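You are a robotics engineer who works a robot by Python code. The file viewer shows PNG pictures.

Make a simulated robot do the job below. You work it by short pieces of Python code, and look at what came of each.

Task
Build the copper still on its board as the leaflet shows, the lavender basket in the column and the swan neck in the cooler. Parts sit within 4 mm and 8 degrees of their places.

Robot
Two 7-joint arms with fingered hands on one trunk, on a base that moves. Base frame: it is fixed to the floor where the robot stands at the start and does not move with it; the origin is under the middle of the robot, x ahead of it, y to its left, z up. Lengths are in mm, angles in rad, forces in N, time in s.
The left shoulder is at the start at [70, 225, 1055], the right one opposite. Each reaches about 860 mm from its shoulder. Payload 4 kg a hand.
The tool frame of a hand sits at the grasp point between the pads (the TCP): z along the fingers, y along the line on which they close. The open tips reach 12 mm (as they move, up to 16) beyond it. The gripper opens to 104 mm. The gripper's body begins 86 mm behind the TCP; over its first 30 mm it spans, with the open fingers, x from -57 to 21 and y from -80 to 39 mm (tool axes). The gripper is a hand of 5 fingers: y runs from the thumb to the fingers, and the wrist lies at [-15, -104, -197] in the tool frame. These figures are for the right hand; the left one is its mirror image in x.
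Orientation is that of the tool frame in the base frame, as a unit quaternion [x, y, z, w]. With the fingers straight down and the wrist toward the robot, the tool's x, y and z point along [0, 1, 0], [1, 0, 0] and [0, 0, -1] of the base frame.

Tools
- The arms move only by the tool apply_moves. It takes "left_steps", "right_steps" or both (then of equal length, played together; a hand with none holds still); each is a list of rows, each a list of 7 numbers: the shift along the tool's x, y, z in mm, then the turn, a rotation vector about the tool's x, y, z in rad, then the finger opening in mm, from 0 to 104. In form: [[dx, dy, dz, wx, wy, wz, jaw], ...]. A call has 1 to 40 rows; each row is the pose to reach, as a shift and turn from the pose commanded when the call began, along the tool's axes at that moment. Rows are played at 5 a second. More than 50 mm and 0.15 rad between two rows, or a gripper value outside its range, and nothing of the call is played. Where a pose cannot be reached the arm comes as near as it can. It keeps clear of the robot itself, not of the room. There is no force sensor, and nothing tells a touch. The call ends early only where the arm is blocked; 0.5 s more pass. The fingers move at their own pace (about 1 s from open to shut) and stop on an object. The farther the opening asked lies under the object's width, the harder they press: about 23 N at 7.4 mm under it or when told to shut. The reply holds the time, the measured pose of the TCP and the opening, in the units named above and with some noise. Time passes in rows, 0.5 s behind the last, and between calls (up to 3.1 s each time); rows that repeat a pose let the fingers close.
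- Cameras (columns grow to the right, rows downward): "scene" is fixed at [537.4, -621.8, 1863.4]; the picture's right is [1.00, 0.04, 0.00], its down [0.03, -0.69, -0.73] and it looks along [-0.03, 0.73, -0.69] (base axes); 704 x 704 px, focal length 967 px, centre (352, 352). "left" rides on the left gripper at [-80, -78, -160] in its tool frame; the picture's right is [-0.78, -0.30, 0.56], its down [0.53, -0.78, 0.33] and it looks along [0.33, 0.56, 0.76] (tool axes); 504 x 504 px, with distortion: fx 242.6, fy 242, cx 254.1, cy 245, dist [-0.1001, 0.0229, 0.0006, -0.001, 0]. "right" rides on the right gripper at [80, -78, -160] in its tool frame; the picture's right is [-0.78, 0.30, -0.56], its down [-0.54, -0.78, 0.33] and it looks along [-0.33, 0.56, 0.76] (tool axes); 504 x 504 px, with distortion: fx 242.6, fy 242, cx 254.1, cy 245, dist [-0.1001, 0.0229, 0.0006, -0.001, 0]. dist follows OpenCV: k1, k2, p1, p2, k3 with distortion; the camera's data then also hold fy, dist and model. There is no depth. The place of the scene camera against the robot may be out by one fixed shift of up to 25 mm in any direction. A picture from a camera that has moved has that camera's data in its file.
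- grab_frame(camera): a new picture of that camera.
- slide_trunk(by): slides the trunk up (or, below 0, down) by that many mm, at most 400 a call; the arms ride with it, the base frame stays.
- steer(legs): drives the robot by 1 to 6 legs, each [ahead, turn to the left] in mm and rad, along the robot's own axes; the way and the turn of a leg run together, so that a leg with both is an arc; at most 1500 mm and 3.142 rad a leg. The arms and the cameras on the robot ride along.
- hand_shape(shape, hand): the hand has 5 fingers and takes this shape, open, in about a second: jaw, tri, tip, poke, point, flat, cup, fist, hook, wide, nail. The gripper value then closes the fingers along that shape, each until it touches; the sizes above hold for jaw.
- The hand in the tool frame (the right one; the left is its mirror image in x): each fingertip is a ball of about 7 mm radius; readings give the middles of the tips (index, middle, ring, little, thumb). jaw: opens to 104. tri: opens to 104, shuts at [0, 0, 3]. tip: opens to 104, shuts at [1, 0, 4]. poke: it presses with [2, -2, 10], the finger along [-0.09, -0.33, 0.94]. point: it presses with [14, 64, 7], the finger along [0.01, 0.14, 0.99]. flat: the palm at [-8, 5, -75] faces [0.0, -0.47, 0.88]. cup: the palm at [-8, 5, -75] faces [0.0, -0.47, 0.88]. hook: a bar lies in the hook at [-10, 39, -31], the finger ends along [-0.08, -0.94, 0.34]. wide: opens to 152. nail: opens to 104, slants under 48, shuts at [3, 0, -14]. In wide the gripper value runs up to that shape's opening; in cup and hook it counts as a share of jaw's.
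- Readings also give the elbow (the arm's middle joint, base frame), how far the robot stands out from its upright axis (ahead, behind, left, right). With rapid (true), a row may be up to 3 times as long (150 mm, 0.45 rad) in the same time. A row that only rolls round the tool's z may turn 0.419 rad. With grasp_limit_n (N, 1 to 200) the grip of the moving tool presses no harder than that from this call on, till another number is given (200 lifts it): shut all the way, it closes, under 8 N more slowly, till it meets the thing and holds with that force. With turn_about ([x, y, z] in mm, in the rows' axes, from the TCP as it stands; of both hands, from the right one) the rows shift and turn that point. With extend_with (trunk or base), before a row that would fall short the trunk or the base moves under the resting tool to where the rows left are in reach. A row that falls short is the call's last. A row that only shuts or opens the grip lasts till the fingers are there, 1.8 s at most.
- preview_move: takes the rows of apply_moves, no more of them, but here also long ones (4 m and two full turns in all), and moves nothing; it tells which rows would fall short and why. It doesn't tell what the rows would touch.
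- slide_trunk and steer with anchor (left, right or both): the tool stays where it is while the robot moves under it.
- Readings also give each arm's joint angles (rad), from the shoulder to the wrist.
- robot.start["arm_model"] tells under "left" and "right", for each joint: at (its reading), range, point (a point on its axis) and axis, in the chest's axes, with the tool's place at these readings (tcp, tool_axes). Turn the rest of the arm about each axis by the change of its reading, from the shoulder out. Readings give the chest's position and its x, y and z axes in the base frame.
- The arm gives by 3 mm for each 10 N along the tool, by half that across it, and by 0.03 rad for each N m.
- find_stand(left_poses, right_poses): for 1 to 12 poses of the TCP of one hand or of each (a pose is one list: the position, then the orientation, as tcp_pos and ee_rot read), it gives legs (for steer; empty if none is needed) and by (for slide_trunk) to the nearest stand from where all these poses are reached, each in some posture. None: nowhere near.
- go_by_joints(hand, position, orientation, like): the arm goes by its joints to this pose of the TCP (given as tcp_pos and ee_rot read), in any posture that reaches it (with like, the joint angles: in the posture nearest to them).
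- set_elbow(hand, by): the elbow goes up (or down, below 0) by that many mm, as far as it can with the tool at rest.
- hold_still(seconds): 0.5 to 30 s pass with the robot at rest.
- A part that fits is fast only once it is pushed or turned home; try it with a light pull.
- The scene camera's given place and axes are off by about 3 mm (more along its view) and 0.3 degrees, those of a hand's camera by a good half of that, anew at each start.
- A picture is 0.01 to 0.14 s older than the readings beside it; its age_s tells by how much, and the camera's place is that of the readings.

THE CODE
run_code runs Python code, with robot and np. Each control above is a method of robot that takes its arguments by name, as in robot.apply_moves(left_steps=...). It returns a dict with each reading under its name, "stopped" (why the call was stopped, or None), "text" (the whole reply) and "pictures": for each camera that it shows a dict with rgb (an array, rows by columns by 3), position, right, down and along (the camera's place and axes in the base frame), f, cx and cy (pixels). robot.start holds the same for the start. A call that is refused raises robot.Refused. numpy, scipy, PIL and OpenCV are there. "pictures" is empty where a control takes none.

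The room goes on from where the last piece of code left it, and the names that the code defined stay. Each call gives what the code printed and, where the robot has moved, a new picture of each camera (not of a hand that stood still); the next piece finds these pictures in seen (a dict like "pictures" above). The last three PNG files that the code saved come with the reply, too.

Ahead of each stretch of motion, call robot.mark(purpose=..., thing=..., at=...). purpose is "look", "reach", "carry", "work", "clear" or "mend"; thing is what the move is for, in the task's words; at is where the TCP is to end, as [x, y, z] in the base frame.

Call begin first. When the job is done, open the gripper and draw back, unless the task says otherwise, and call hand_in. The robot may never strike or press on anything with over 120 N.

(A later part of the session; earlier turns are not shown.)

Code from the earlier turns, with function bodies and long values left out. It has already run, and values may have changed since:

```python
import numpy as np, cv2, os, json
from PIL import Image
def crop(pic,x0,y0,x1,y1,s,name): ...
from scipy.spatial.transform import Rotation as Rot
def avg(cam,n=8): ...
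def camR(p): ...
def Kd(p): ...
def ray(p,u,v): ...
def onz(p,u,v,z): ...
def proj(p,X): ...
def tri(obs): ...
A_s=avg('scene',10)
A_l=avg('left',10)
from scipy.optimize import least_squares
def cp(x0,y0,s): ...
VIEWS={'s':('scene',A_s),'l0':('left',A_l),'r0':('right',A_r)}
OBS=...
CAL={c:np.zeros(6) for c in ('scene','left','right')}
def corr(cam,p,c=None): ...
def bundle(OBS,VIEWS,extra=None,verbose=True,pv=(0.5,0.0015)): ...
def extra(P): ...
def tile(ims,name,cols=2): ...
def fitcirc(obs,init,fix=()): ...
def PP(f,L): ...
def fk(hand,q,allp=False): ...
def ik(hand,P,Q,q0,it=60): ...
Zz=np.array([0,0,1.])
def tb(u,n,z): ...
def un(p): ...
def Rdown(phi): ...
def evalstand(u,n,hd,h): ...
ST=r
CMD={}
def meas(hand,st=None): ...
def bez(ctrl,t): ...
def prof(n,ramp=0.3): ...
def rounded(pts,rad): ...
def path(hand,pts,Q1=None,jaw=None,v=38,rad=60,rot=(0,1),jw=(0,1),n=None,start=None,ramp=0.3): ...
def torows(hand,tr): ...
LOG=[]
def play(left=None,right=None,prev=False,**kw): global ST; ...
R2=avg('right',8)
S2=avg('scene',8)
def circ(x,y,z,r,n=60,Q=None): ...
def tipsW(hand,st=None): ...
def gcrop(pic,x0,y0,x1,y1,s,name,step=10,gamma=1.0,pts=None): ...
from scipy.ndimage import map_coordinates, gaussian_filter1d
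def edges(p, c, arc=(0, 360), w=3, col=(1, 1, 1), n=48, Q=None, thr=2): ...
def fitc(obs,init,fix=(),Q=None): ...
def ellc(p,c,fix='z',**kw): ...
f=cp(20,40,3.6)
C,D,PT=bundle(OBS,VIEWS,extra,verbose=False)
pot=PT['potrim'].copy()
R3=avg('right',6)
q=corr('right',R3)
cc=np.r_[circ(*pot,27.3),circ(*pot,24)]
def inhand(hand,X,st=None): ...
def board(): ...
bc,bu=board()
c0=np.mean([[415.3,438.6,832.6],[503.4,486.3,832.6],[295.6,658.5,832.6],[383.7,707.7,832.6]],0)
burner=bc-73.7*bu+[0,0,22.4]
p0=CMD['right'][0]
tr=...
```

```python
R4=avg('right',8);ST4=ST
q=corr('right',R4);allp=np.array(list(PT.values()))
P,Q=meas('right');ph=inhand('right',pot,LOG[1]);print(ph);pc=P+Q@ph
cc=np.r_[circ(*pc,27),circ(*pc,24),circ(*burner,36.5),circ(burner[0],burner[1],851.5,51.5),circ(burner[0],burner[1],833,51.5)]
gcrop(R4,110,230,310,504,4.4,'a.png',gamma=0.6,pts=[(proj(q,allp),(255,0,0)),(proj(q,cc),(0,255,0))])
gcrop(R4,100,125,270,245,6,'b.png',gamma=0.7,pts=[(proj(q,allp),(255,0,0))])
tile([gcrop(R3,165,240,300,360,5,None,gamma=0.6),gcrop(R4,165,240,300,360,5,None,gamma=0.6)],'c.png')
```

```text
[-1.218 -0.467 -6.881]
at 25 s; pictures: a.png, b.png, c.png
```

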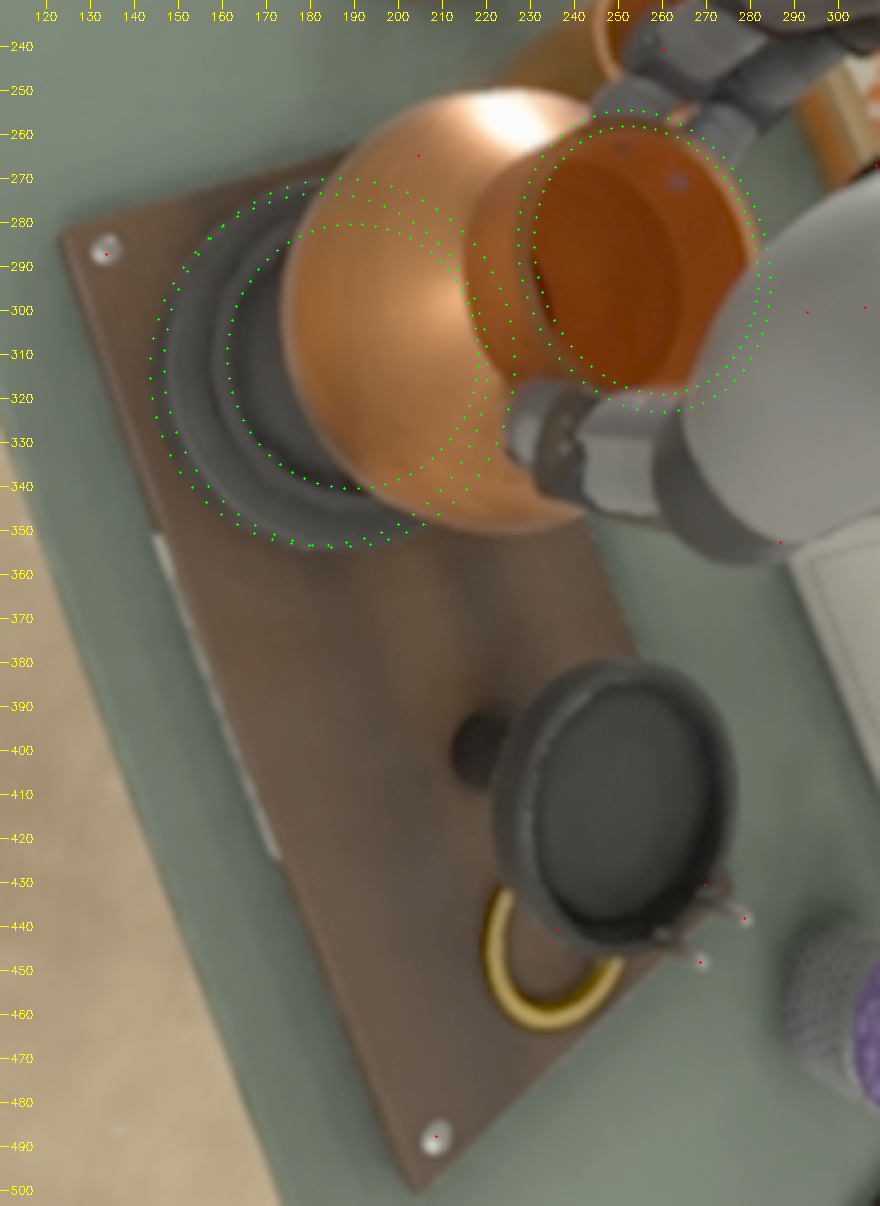

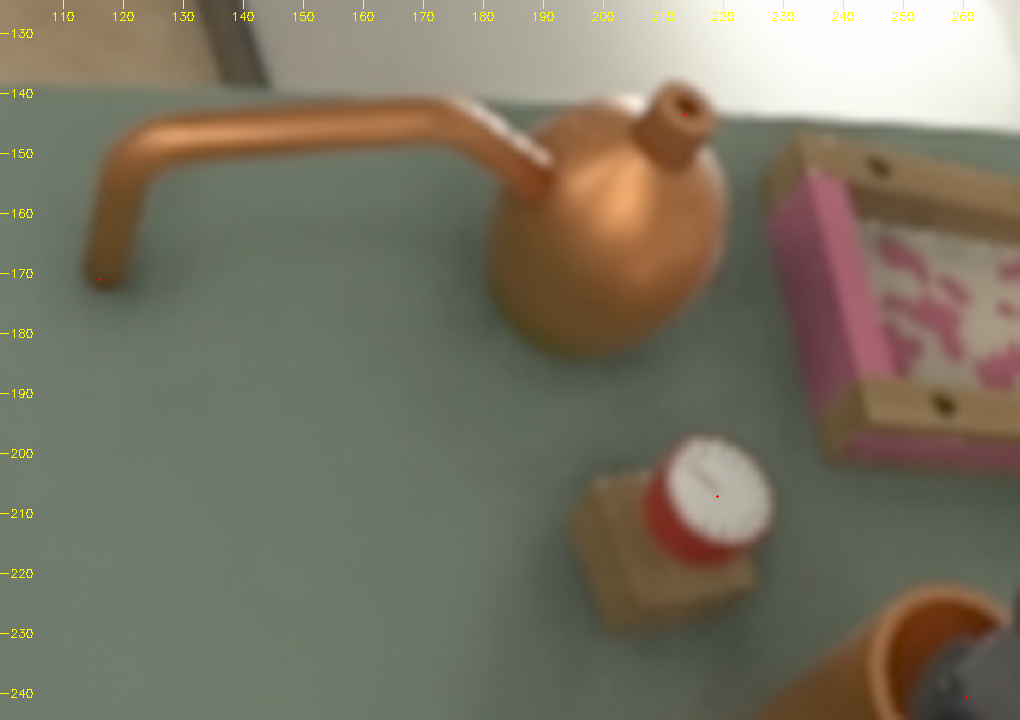

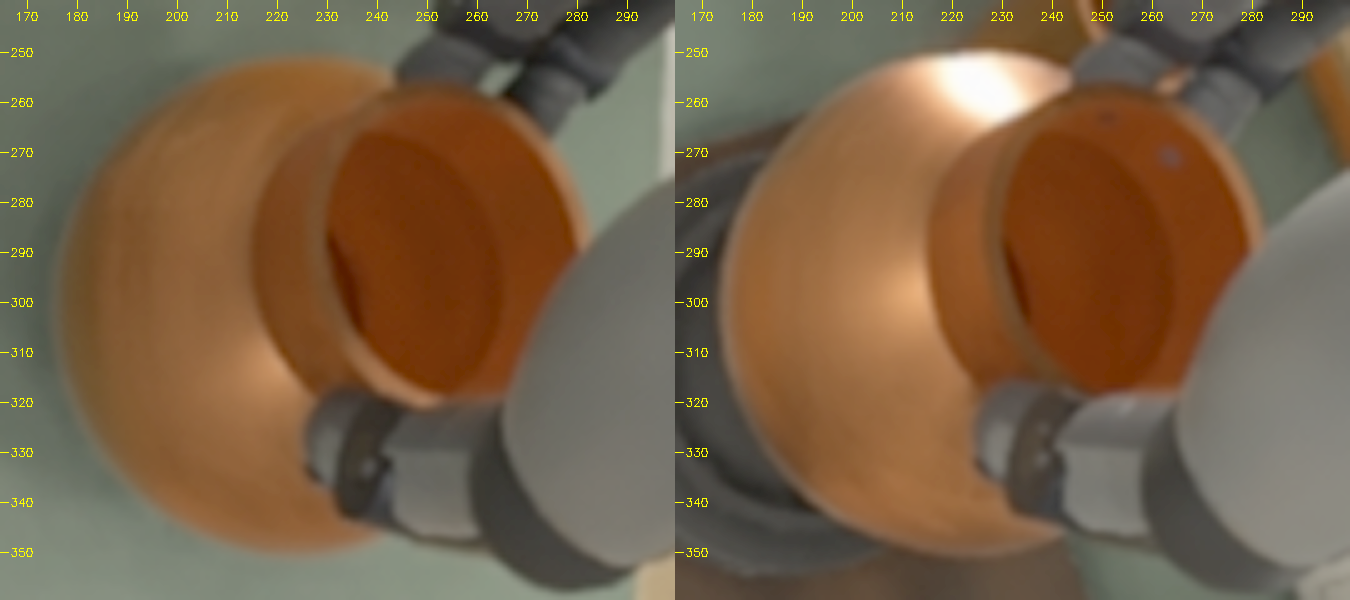

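```python
VIEWS['r4']=('right',R4);f=cp(110,230,4.4);g=cp(100,125,6)
for n,a in dict(scC=(105,249),scA=(436,1138),pin1=(701,961),pin2=(745,918)).items(): OBS[n]['r4']=f(*a)
OBS['headtop']['r4']=g(685,105);OBS['thermo']['r4']=g(719,491);OBS['neckend']['r4']=g(104,274)
C,D,PT=bundle(OBS,VIEWS,extra,verbose=False);CAL.update(C);print(C,D['r4'])
def view(v): return corr(VIEWS[v][0],VIEWS[v][1],CAL[VIEWS[v][0]]+D.get(v,0))
for k in('potrim','scA','scC','ring','headtop','thermo','neckend','coltop','coolsock','pin1','pin2'):print(k,PT[k])
bc,bu=board();burner=bc-74.1*bu+[0,0,22.4];print('burner',burner)
q=view('r4');pot=PT['potrim']
e=edges(q,[burner[0],burner[1],bc[2]-1,51.5],w=2.5,col=(1,0,-1),thr=1,n=90);print('base',fitc([(q,e)],[burner[0],burner[1],bc[2]-1,51.5],'zr'))
q3=corr('right',R3,CAL['right']+D['r4'])
rim={}
for nm,qq,st in(('R3',q3,LOG[1]),('R4',q,ST4)):
    P,Q=meas('right',st);c=P+Q@[0,-.5,-6.9]
    e=edges(qq,[*c,24],col=(0,1,1),w=2.5,thr=1.5,n=90);c1=fitc([(qq,e)],[*c,24],'z');rim[nm]=c1[0][:3]
    # belly outline as a ball
    cb=c+[0,0,-50];uvc=proj(qq,cb)[0];o=qq['position'];d=cb-o;dist=np.linalg.norm(d);d/=dist
    a=np.cross(d,Zz);a/=np.linalg.norm(a);Qb=np.c_[a,np.cross(d,a),d]
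    e=edges(qq,[*cb,46.5],col=(-1,0,1),w=4,n=90,Q=Qb,thr=3);e=[p for p in e if p[0]<228]
    rs=np.array([ray(qq,*p)[1] for p in e])
    s=least_squares(lambda x:np.linalg.norm(np.cross(rs,np.r_[x[:2],cb[2]]-o),axis=1)-45.5,cb[:2],loss='cauchy',f_scale=.5)
    print(nm,c1,'tool',inhand('right',c1[0][:3],st),'belly',s.x,inhand('right',np.r_[s.x,cb[2]],st),np.median(np.abs(s.fun)),len(e))
print(meas('right'),inhand('right',pot,LOG[1]))
```

```text
{'scene': array([ 5.096,  9.899, 13.254, -0.002, -0.   ,  0.001]), 'left': array([-0.52 , -0.639, -1.808,  0.002,  0.003, -0.001]), 'right': array([-1.43 ,  1.75 , -0.655, -0.002, -0.001, -0.002])} [-0.053  0.141  0.166  0.    -0.    -0.   ]
potrim [699.114   0.074 908.325]
scA [413.595 436.861 835.272]
scC [294.655 656.16  835.133]
ring [446.15  481.013 838.002]
headtop [347.267 864.678 904.295]
thermo [382.757 787.    866.704]
neckend [236.69  817.896 822.954]
coltop [439.044 736.429 894.985]
coolsock [500.548 656.668 917.025]
pin1 [427.847 500.626 929.844]
pin2 [440.236 506.993 929.704]
burner [362.713 635.647 857.606]
base (array([363.38, 634.32, 834.21,  51.5 ]), 0.37, 49)
R3 (array([699.14,  -0.  , 908.5 ,  23.65]), 0.4, 84) tool [-0.996 -1.181 -6.903] belly [698.718  -0.776] [-1.681 -1.886 43.096] 0.1569967168579467 47
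R4 (array([362.58, 635.2 , 997.7 ,  24.13]), 0.64, 77) tool [ 2.034 -1.545 -6.898] belly [362.816 633.647] [ 1.182 -3.014 43.099] 0.20850036747888367 45
(array([365. , 636. , 990.8]), array([[-0.944,  0.331, -0.002],
       [ 0.331,  0.944,  0.002],
       [ 0.002,  0.002, -1.   ]])) [-0.918 -1.186 -6.728]
at 25 s; pictures: none, as the robot has not moved
```

```python
p0=CMD['right'][0]
tr=path('right',[p0+[0.1,1.8,-30],p0+[0.1,1.8,-60]],None,0,v=15,rad=15)
play(right=tr);
R5=avg('right',6)
q=corr('right',R5,CAL['right'])
cc=np.r_[circ(*burner,36.5),circ(burner[0],burner[1],852,51.5),circ(burner[0],burner[1],834,51.5),circ(burner[0],burner[1],938.5,24)]
tile([gcrop(R4,150,235,300,365,4.5,None,gamma=0.6),gcrop(R5,150,235,300,365,4.5,None,gamma=0.6,pts=[(proj(q,cc),(0,255,0))])],'c.png')
```

```text
right n 6 pos [364.2 637.2 935.3] err [0.4 0.1 5.3] rot err [ 7.9 -1.3 -0.9] gap 41.0 q [1.166, -0.01, -1.602, 1.464, 0.656, -1.072, 0.944] elbow [460.8, 244.8, 1158.7]
  tips [[9.5, 28.0, 4.1], [-9.4, 29.1, 4.0], [-26.5, -4.0, -66.1], [-36.5, -5.1, -70.6], [0.4, -32.0, 2.5]]
t 26.7 stopped None chest [38.0, 230.6, 1289.6]
at 27 s; pictures: scene, right, c.png
```

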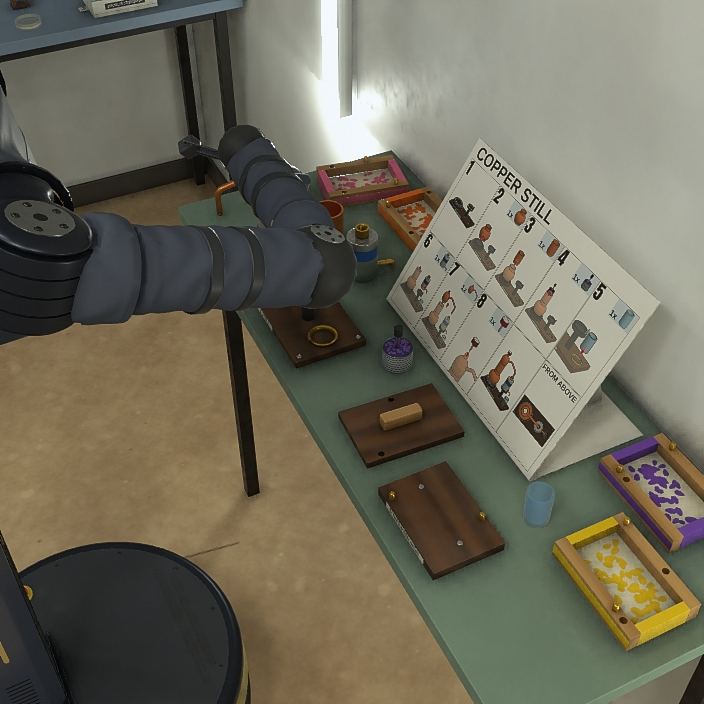

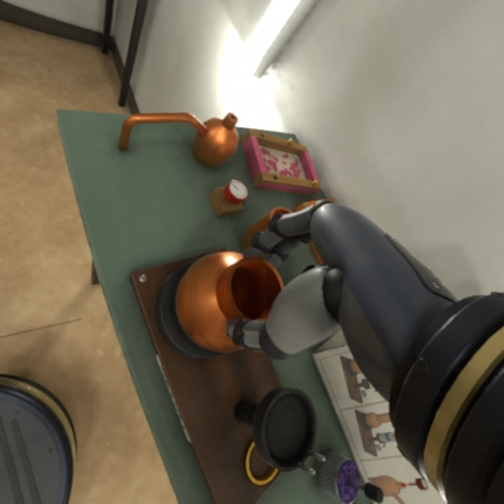

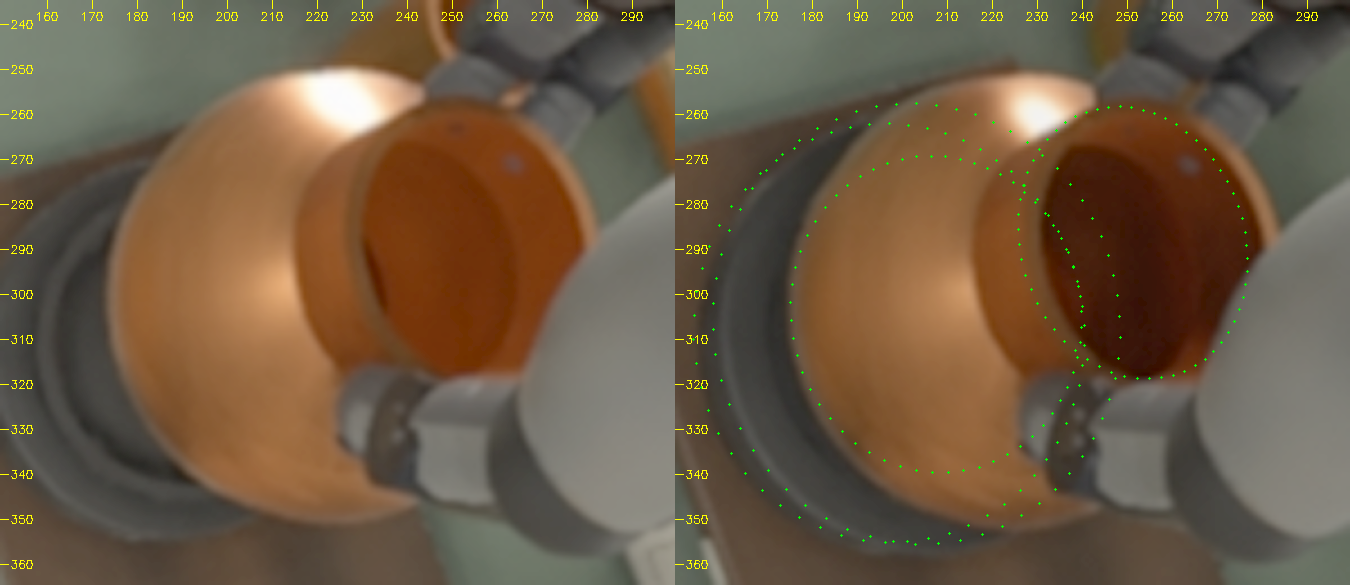

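```python
R5=avg('right',12);ST5=ST
q=corr('right',R5,CAL['right']);allp=np.array(list(PT.values()))
gcrop(R5,120,235,330,504,4.4,'a.png',gamma=0.5,pts=[(proj(q,allp),(255,0,0))])
gcrop(R5,100,100,270,230,6,'b.png',gamma=0.7,pts=[(proj(q,allp),(255,0,0))])
gcrop(R5,150,240,260,365,9,'c.png',gamma=0.4)
for p_,st in((R3,LOG[1]),(R4,ST4),(R5,ST5)):
    P,Q=meas('right',st);print(Q.T@(p_['position']-P),Rot.from_matrix(Q.T@camR(p_)).as_rotvec())
```

```text
[  80.895  -77.605 -160.828] [-0.676  0.67   2.504]
[  81.573  -78.789 -160.341] [-0.674  0.674  2.506]
[  81.147  -79.182 -160.22 ] [-0.674  0.673  2.503]
at 27 s; pictures: a.png, b.png, c.png
```

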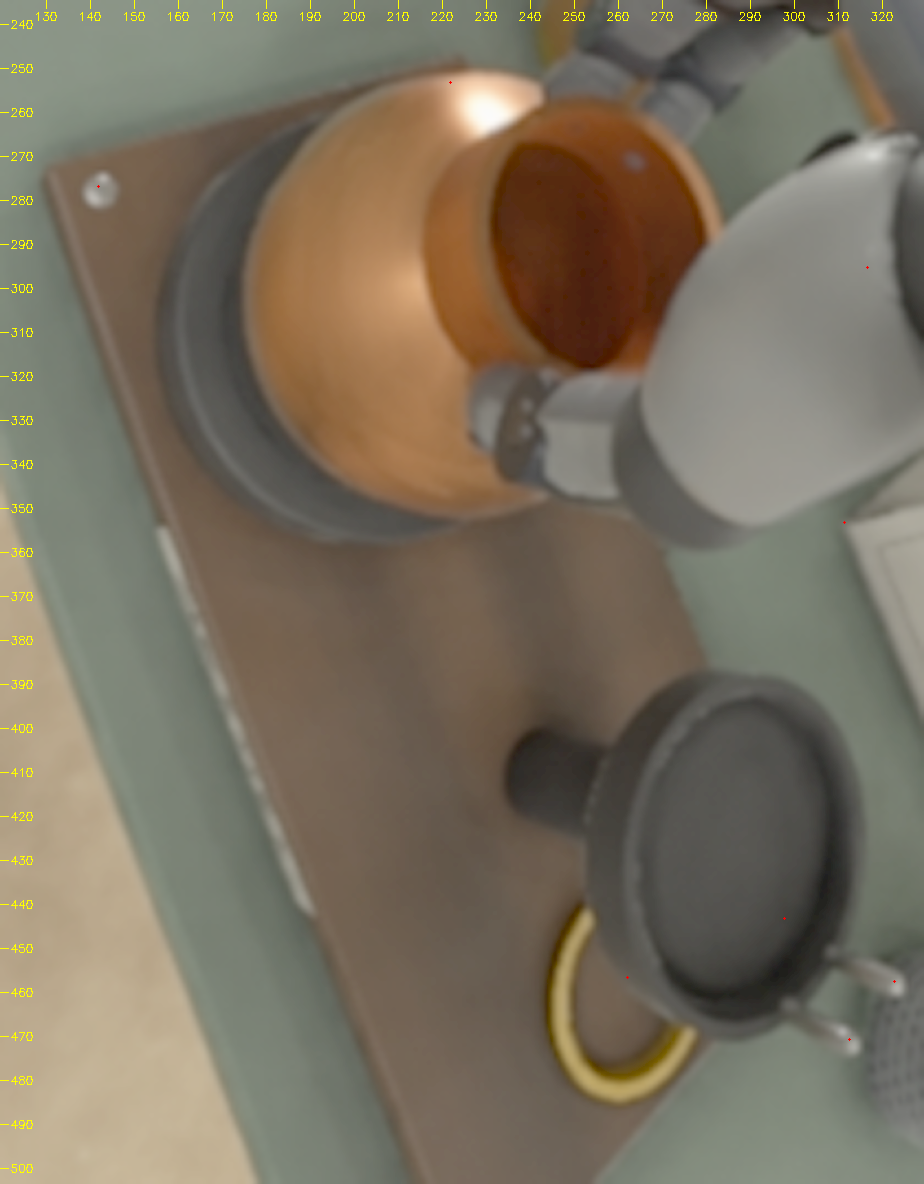

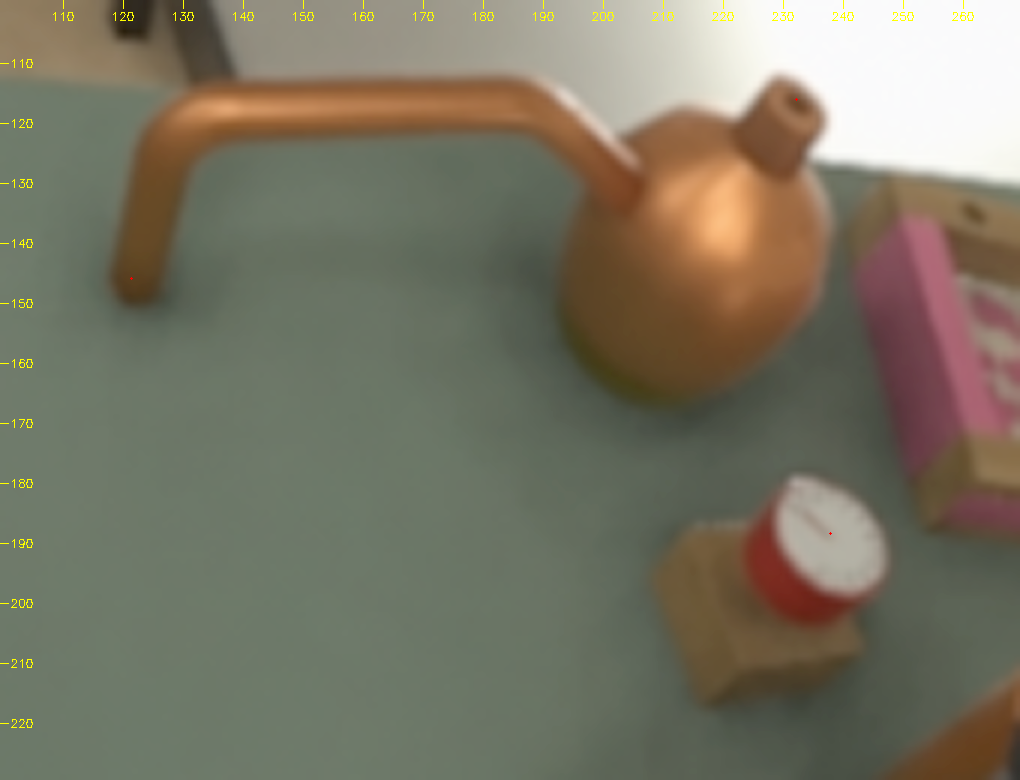

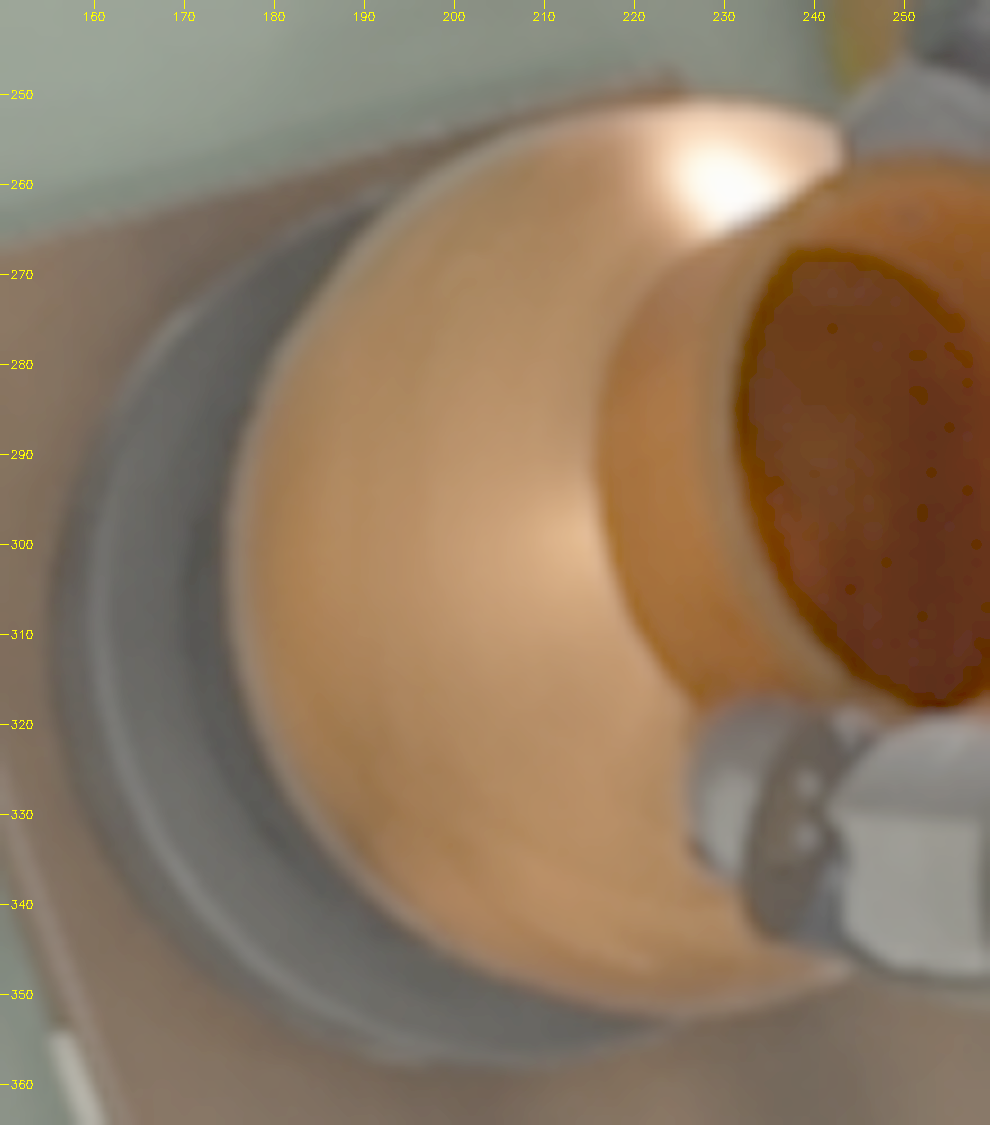

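```python
VIEWS['r5']=('right',R5);f=cp(120,235,4.4);g=cp(100,100,6)
for n,a in dict(scC=(101,190),pin1=(851,1044),pin2=(896,985)).items(): OBS[n]['r5']=f(*a)
OBS['headtop']['r5']=g(796,101);OBS['thermo']['r5']=g(831,536);OBS['neckend']['r5']=g(134,284)
C,D,PT=bundle(OBS,VIEWS,extra,verbose=False,pv=(0.6,0.002));CAL.update(C);print(C,D['r4'],D['r5'])
bc,bu=board();burner=bc-74.1*bu+[0,0,22.4];print('bc',bc,'burner',burner,'pot0',PT['potrim'])
def ball(qq,cb,R,sel):
    o=qq['position'];d=cb-o;d/=np.linalg.norm(d);a=np.cross(d,Zz);a/=np.linalg.norm(a);Qb=np.c_[a,np.cross(d,a),d]
    e=[p for p in edges(qq,[*cb,R+1],col=(-1,0,1),w=4,n=90,Q=Qb,thr=3) if sel(p)]
    rs=np.array([ray(qq,*p)[1] for p in e])
    s=least_squares(lambda x:np.linalg.norm(np.cross(rs,np.r_[x[:2],cb[2]]-o),axis=1)-R,cb[:2],loss='cauchy',f_scale=.5);return s.x
q=view('r5')
for zr in(938,940,942,944):
    c=np.array([363,636,zr]);e=edges(q,[365,637,942,24],col=(0,1,1),w=2.5,thr=2,n=90)
    print(zr,fitc([(q,e)],[*c,24],'z'),ball(q,c-[0,0,50],45.5,lambda p:p[0]<226))
q2=view('r2');print('belly on table',ball(q2,PT['potrim']-[0,0,50],45.5,lambda p:p[0]<210))
# burner, all views
ob=[]
for v in('s','l0','r4','r5'):
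    qq=view(v);e=edges(qq,[burner[0],burner[1],bc[2]-1,51.5],w=2,col=(1,0,-1),thr=1,n=120)
    o=qq['position'];dd=(o-burner)[:2];dd/=np.linalg.norm(dd)
    e=[p for p in e if (onz(qq,*p,bc[2]-1)-burner)[:2]@dd>22];ob.append((qq,e));print(v,fitc([(qq,e)],[burner[0],burner[1],bc[2]-1,51.5],'zr'))
print(fitc(ob,[burner[0],burner[1],bc[2]-1,51.5],'z'))
ob=[]
for v in('s','l0','r4'):
    qq=view(v);e=edges(qq,[*burner,36.5],w=1.8,col=(1,1,1),thr=3,n=120);ob.append((qq,e));print(v,fitc([(qq,e)],[*burner,36.5],'z'))
print(fitc(ob,[*burner,36.5]))
gcrop(R4,140,265,230,360,11,'a.png',gamma=0.45,pts=[(proj(view('r4'),circ(*burner,36.5)),(0,255,0)),(proj(view('r4'),circ(burner[0],burner[1],bc[2]+17,51.5)),(255,0,0))])
gcrop(S2,240,238,330,300,12,'b.png',gamma=0.45,pts=[(proj(view('s'),circ(*burner,36.5)),(0,255,0)),(proj(view('s'),circ(burner[0],burner[1],bc[2]+17,51.5)),(255,0,0)),(proj(view('s'),circ(burner[0],burner[1],bc[2]+17,36.5)),(0,255,255))]);
```

```text
{'scene': array([ 5.292, 10.033, 13.518, -0.002, -0.   ,  0.001]), 'left': array([-0.481, -0.73 , -1.592,  0.002,  0.003, -0.001]), 'right': array([-1.172,  1.471, -0.391, -0.001, -0.001, -0.002])} [-0.     0.398  0.19  -0.    -0.    -0.001] [-0.053 -0.245  0.042  0.001 -0.001  0.   ]
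bc [398.412 570.487 835.267] burner [363.147 635.657 857.667] pot0 [699.484   0.191 908.333]
938 (array([367.14, 636.51, 938.  ,  24.22]), 0.32, 77) [365.153 634.83 ]
940 (array([364.4 , 637.36, 940.  ,  24.56]), 0.74, 77) [364.653 634.538]
942 (array([363.04, 636.71, 942.  ,  24.24]), 0.74, 77) [364.178 634.177]
944 (array([361.69, 636.06, 944.  ,  23.92]), 0.74, 77) [363.712 633.872]
belly on table [698.962   0.066]
s (array([363.42, 634.11, 834.27,  51.5 ]), 0.1, 33)
l0 (array([363.86, 634.75, 834.27,  51.5 ]), 0.17, 43)
r4 (array([363.78, 634.31, 834.27,  51.5 ]), 0.2, 43)
r5 (array([363.79, 634.16, 834.27,  51.5 ]), 0.15, 43)
(array([363.79, 634.37, 834.27,  51.53]), 0.19, 162)
s (array([363.43, 637.22, 857.67,  36.56]), 0.44, 98)
l0 (array([363.59, 635.97, 857.67,  37.68]), 0.18, 104)
r4 (array([362.61, 634.15, 857.67,  35.73]), 0.24, 59)
(array([363.42, 634.32, 861.22,  37.25]), 0.24, 261)
at 27 s; pictures: a.png, b.png
```

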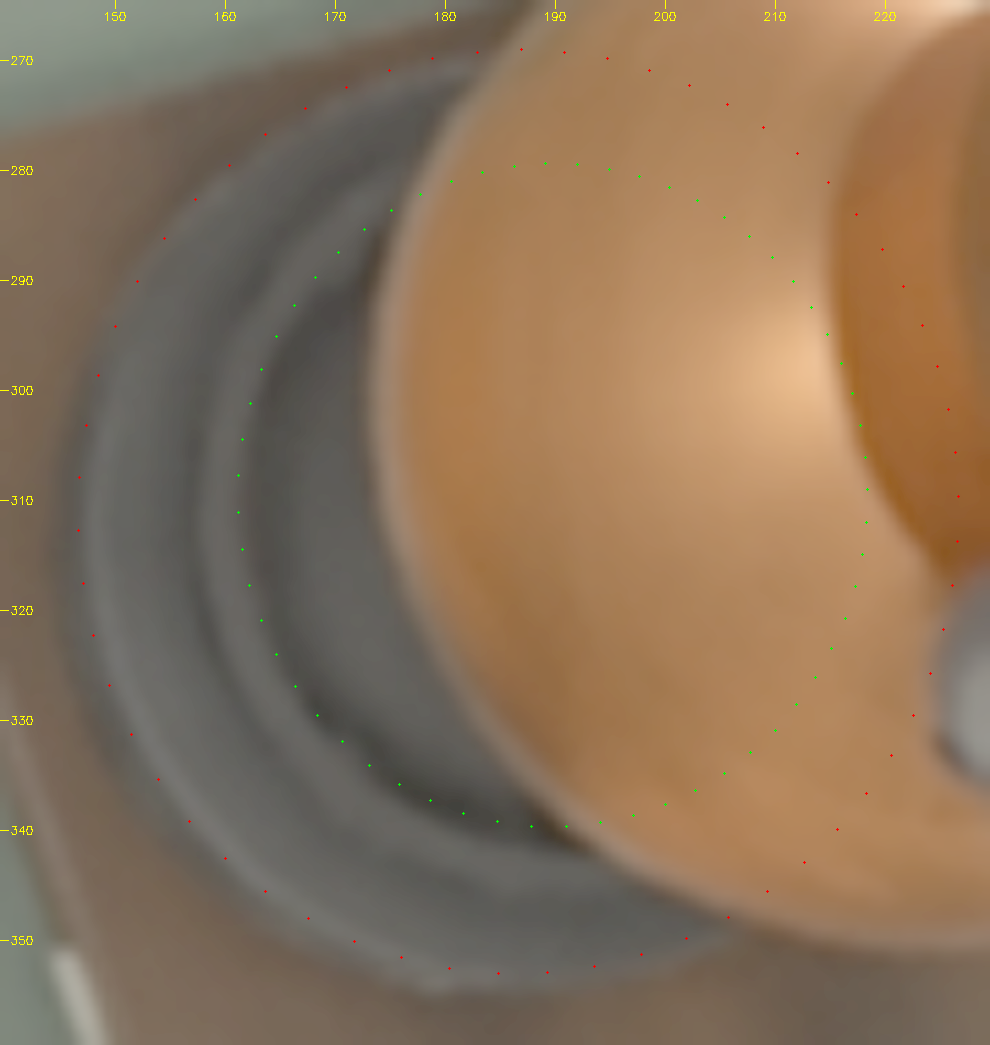

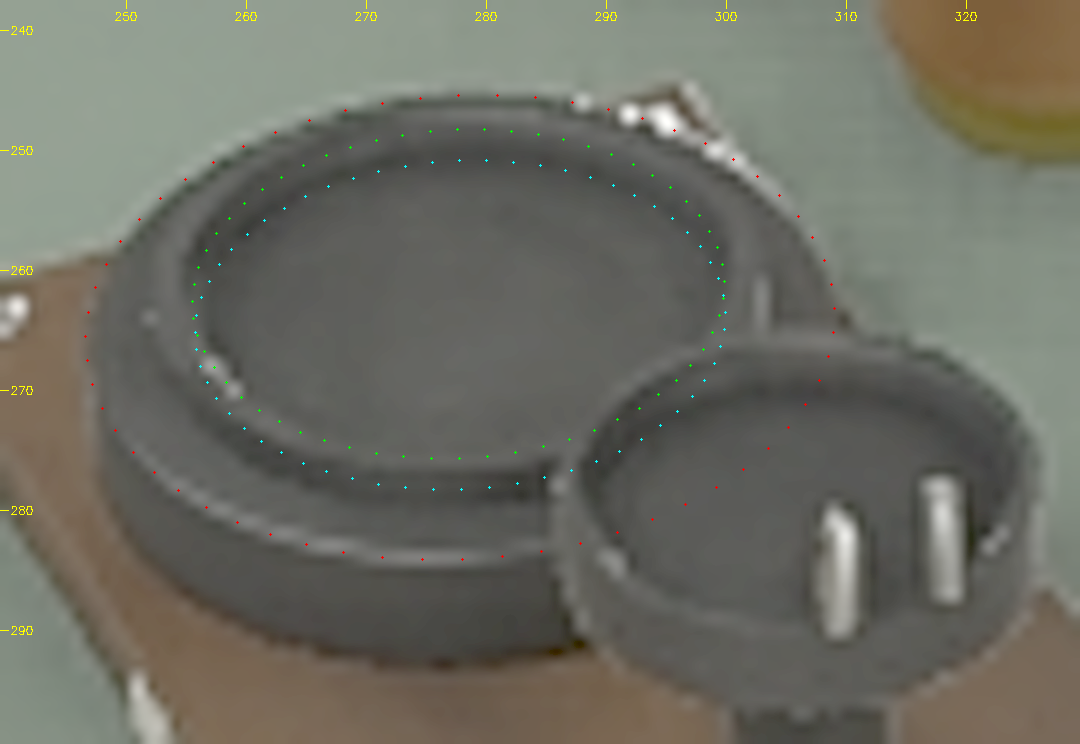

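```python
def release(hand,jaw,dz=0,j1=None):
    P,Q,j=CMD[hand];P=P+[0,0,dz]
    return ([[P,Q,j if j1 is None else j1]] if dz else [])+[[P,Q,jaw]]
glass=np.array([748.3,161.6,873.])
r0=release('right',72,4.5,48);p0=r0[-1][0]
tr=r0+path('right',[p0+[0,0,130],glass+[-40,10,190],glass+[0,0,55]],Rdown(-4),60,rad=[85,120],v=46,rot=(0.15,0.9),jw=(0.3,0.8),start=r0[-1])
play(right=tr,prev=True)
robot.mark(purpose="clear",thing="copper pot",at=[748,162,928])
play(right=tr)
robot.mark(purpose="reach",thing="column",at=[439,736,885])
ST=robot.hand_shape(shape='tri',hand='left');print(ST['left_fingertips'],ST['left_tcp_pos'])
```

```text
26 rows: every row is in reach
right fingertips at the last pose, as now bent (base frame): [[770.0, 181.0, 924.0], [779.0, 165.0, 924.0], [756.0, 136.0, 994.0], [759.0, 125.0, 999.0], [719.0, 148.0, 925.0]]
right n 26 pos [749.2 159.7 927.9] err [ 0.9 -1.9 -0.1] rot err [-4.4  0.5  2.6] gap 59.2 q [1.052, 1.196, -1.401, 1.59, 0.918, -0.733, 0.764] elbow [469.7, -121.9, 1224.4]
  tips [[9.2, 36.1, 4.3], [-8.7, 37.3, 4.2], [-25.1, -6.9, -55.5], [-36.4, -7.7, -61.7], [-0.2, -38.2, 3.3]]
t 33.0 stopped None chest [39.0, 231.8, 1290.3]
[[-8.0, 58.4, 2.8], [8.9, 59.3, 4.3], [24.7, -8.1, -51.6], [36.2, -9.6, -55.4], [0.0, -58.9, 1.7]] [125.1, 933.3, 1287.5]
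at 34 s; pictures: scene, right
```

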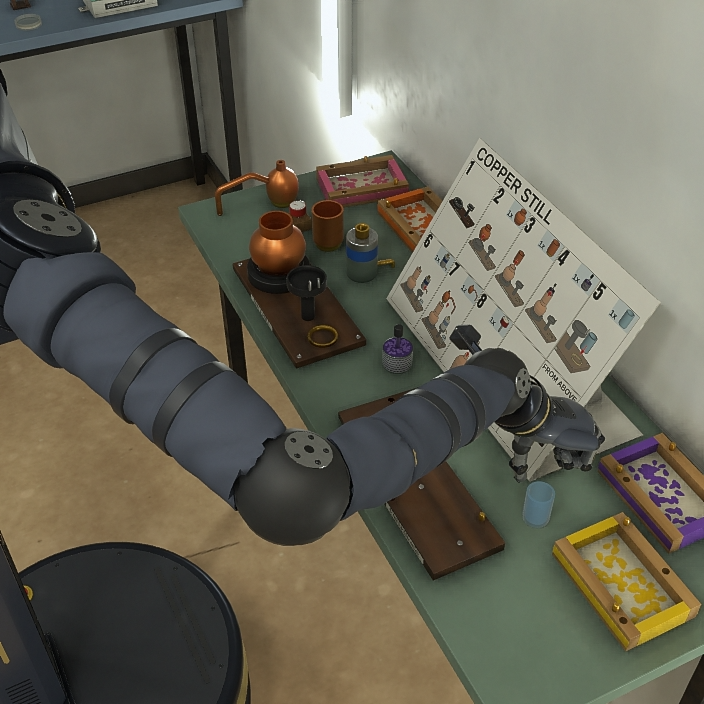

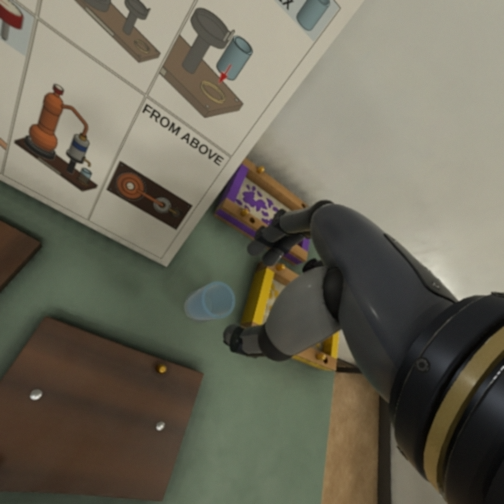

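```python
S6=avg('scene',8);R6=avg('right',16)
qs=corr('scene',S6)
print(ellc(qs,[363.6,634.3,941.5,24],col=(0,1,0),w=2.5))
cc=np.r_[circ(363.6,634.3,941.5,24),circ(363.6,634.3,922,27)]
gcrop(S6,235,190,350,305,8,'a.png',gamma=0.6,pts=[(proj(qs,cc),(0,255,0))])
# rectify the leaflet from the right camera
BL,BR=PT['leafBL'],PT['leafBR'];TL=tri([(corr('scene',A_s),480,138.5),(corr('left',A_l),140,166.5)])[0]
ex=(BR-BL)/np.linalg.norm(BR-BL);ey=TL-BL;ey-=ex*(ey@ex);Hh=np.linalg.norm(ey);ey/=Hh;Ww=np.linalg.norm(BR-BL);print(Ww,Hh)
def rect(q,a0,a1,b0,b1,s,name):
    a,b=np.meshgrid(np.arange(a0,a1,1/s),np.arange(b1,b0,-1/s));X=BL+a[...,None]*ex+b[...,None]*ey
    uv=proj(q,X.reshape(-1,3)).reshape(*a.shape,2).astype(np.float32)
    im=cv2.remap(q['rgb'],uv[...,0],uv[...,1],cv2.INTER_CUBIC);im=(255*(im/255.)**0.75).astype(np.uint8)
    Image.fromarray(im).save(name)
q=corr('right',R6)
rect(q,190,425,0,280,4.5,'b.png');rect(q,330,415,35,90,14,'c.png')
```

```text
(array([275.191, 220.051]), (array([363.6 , 635.88, 941.5 ,  23.6 ]), 0.09, 48))
420.4522971604933 299.2333362847375
at 34 s; pictures: a.png, b.png, c.png
```

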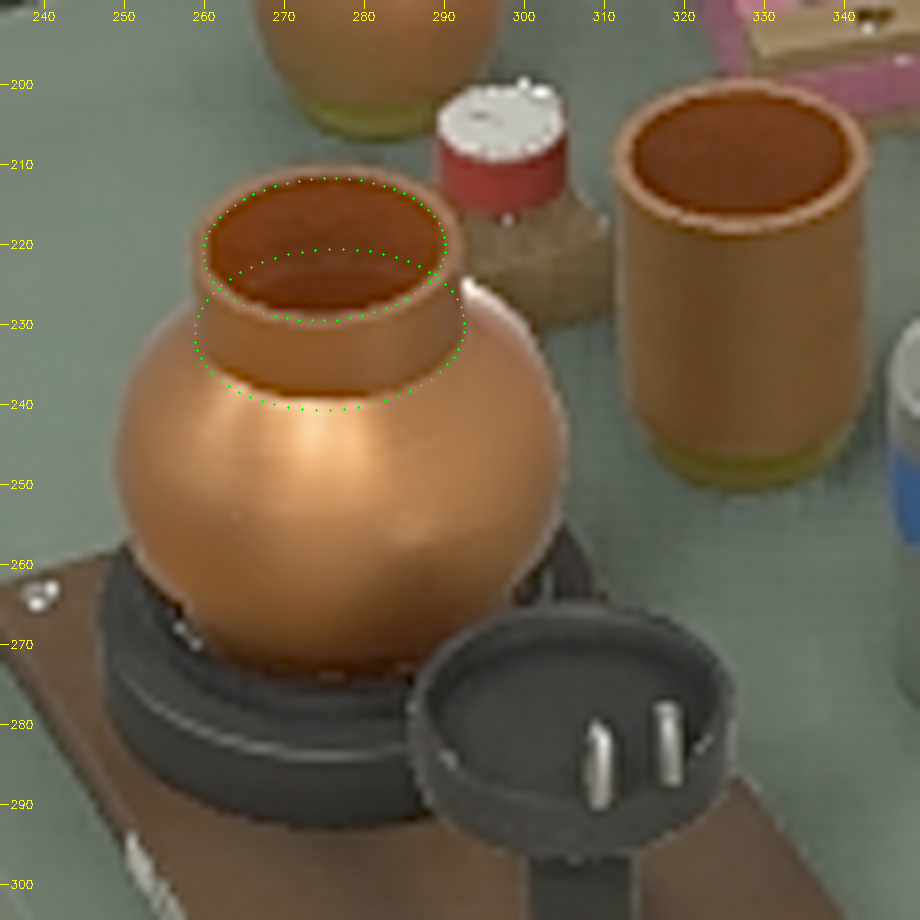

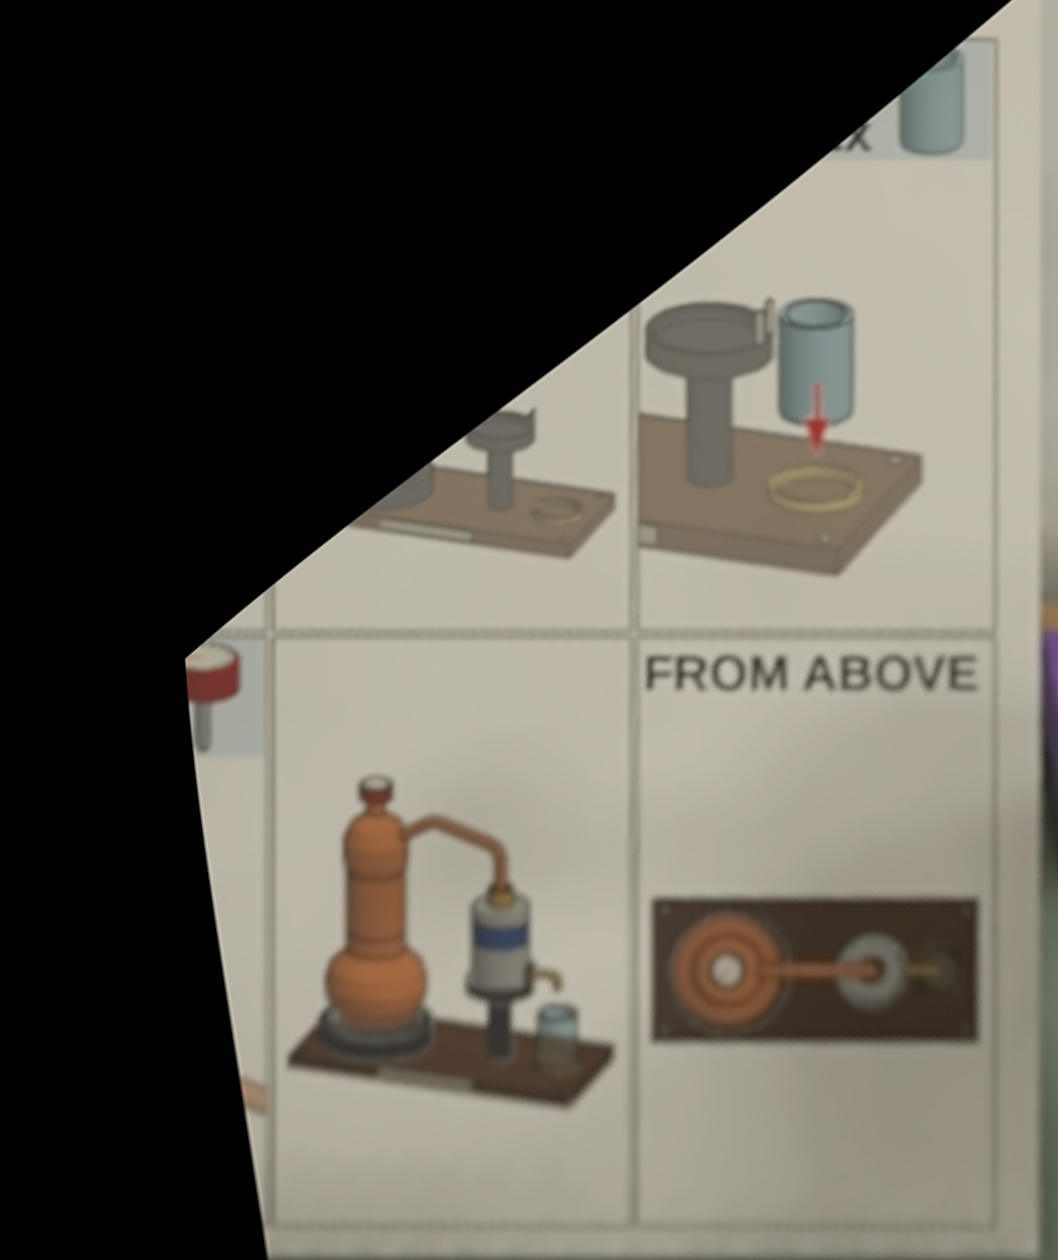

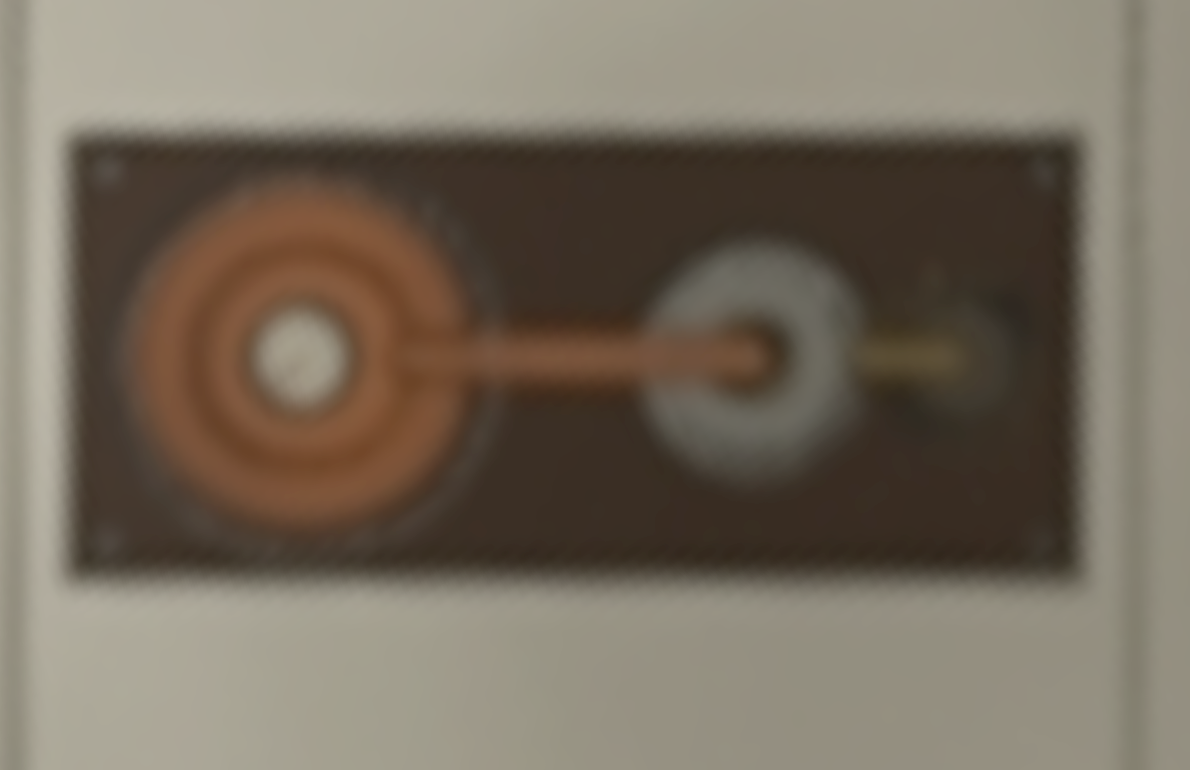

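```python
col=PT['coltop'].copy();print(col,CMD['left'])
tr=path('left',[col+[-35,20,190],col+[0,0,40]],Rdown(-4),76,rad=130,v=45)
play(left=tr,prev=True)
robot.mark(purpose="reach",thing="column",at=[439,736,887])
play(left=tr);
L7=avg('left',8);S7=avg('scene',6);ST7=ST
q=corr('left',L7);allp=np.array(list(PT.values()))
cc=np.r_[circ(*col,27.3),circ(*col,24),circ(363.6,634.8,942,24)]
gcrop(L7,220,150,504,480,3.6,'a.png',gamma=0.7,pts=[(proj(q,allp),(255,0,0)),(proj(q,cc),(0,255,0)),(proj(q,tipsW('left')),(0,255,255))]);
```

```text
[439.418 736.455 895.003] [array([ 125.2,  934.2, 1287.1]), array([[-0.508,  0.862,  0.   ],
       [ 0.862,  0.508,  0.   ],
       [ 0.   ,  0.   , -1.   ]]), 104.0]
17 rows: every row is in reach
left fingertips at the last pose, as now bent (base frame): [[496.0, 751.0, 932.0], [490.0, 767.0, 931.0], [422.0, 754.0, 986.0], [417.0, 763.0, 990.0], [386.0, 710.0, 933.0]]
left n 17 pos [439.  735.1 934.1] err [-0.4 -1.4 -0.9] rot err [-2.8 -0.6 -1.8] gap 77.9 q [0.826, 0.801, -1.011, 1.679, 0.675, -1.086, 0.719] elbow [31.6, 753.2, 1128.7]
  tips [[-7.8, 45.9, 3.9], [8.4, 44.7, 4.5], [25.4, -6.4, -54.1], [37.2, -7.7, -62.0], [0.5, -46.0, 3.8]]
t 37.7 stopped None chest [40.0, 231.6, 1289.8]
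at 38 s; pictures: scene, left, a.png
```

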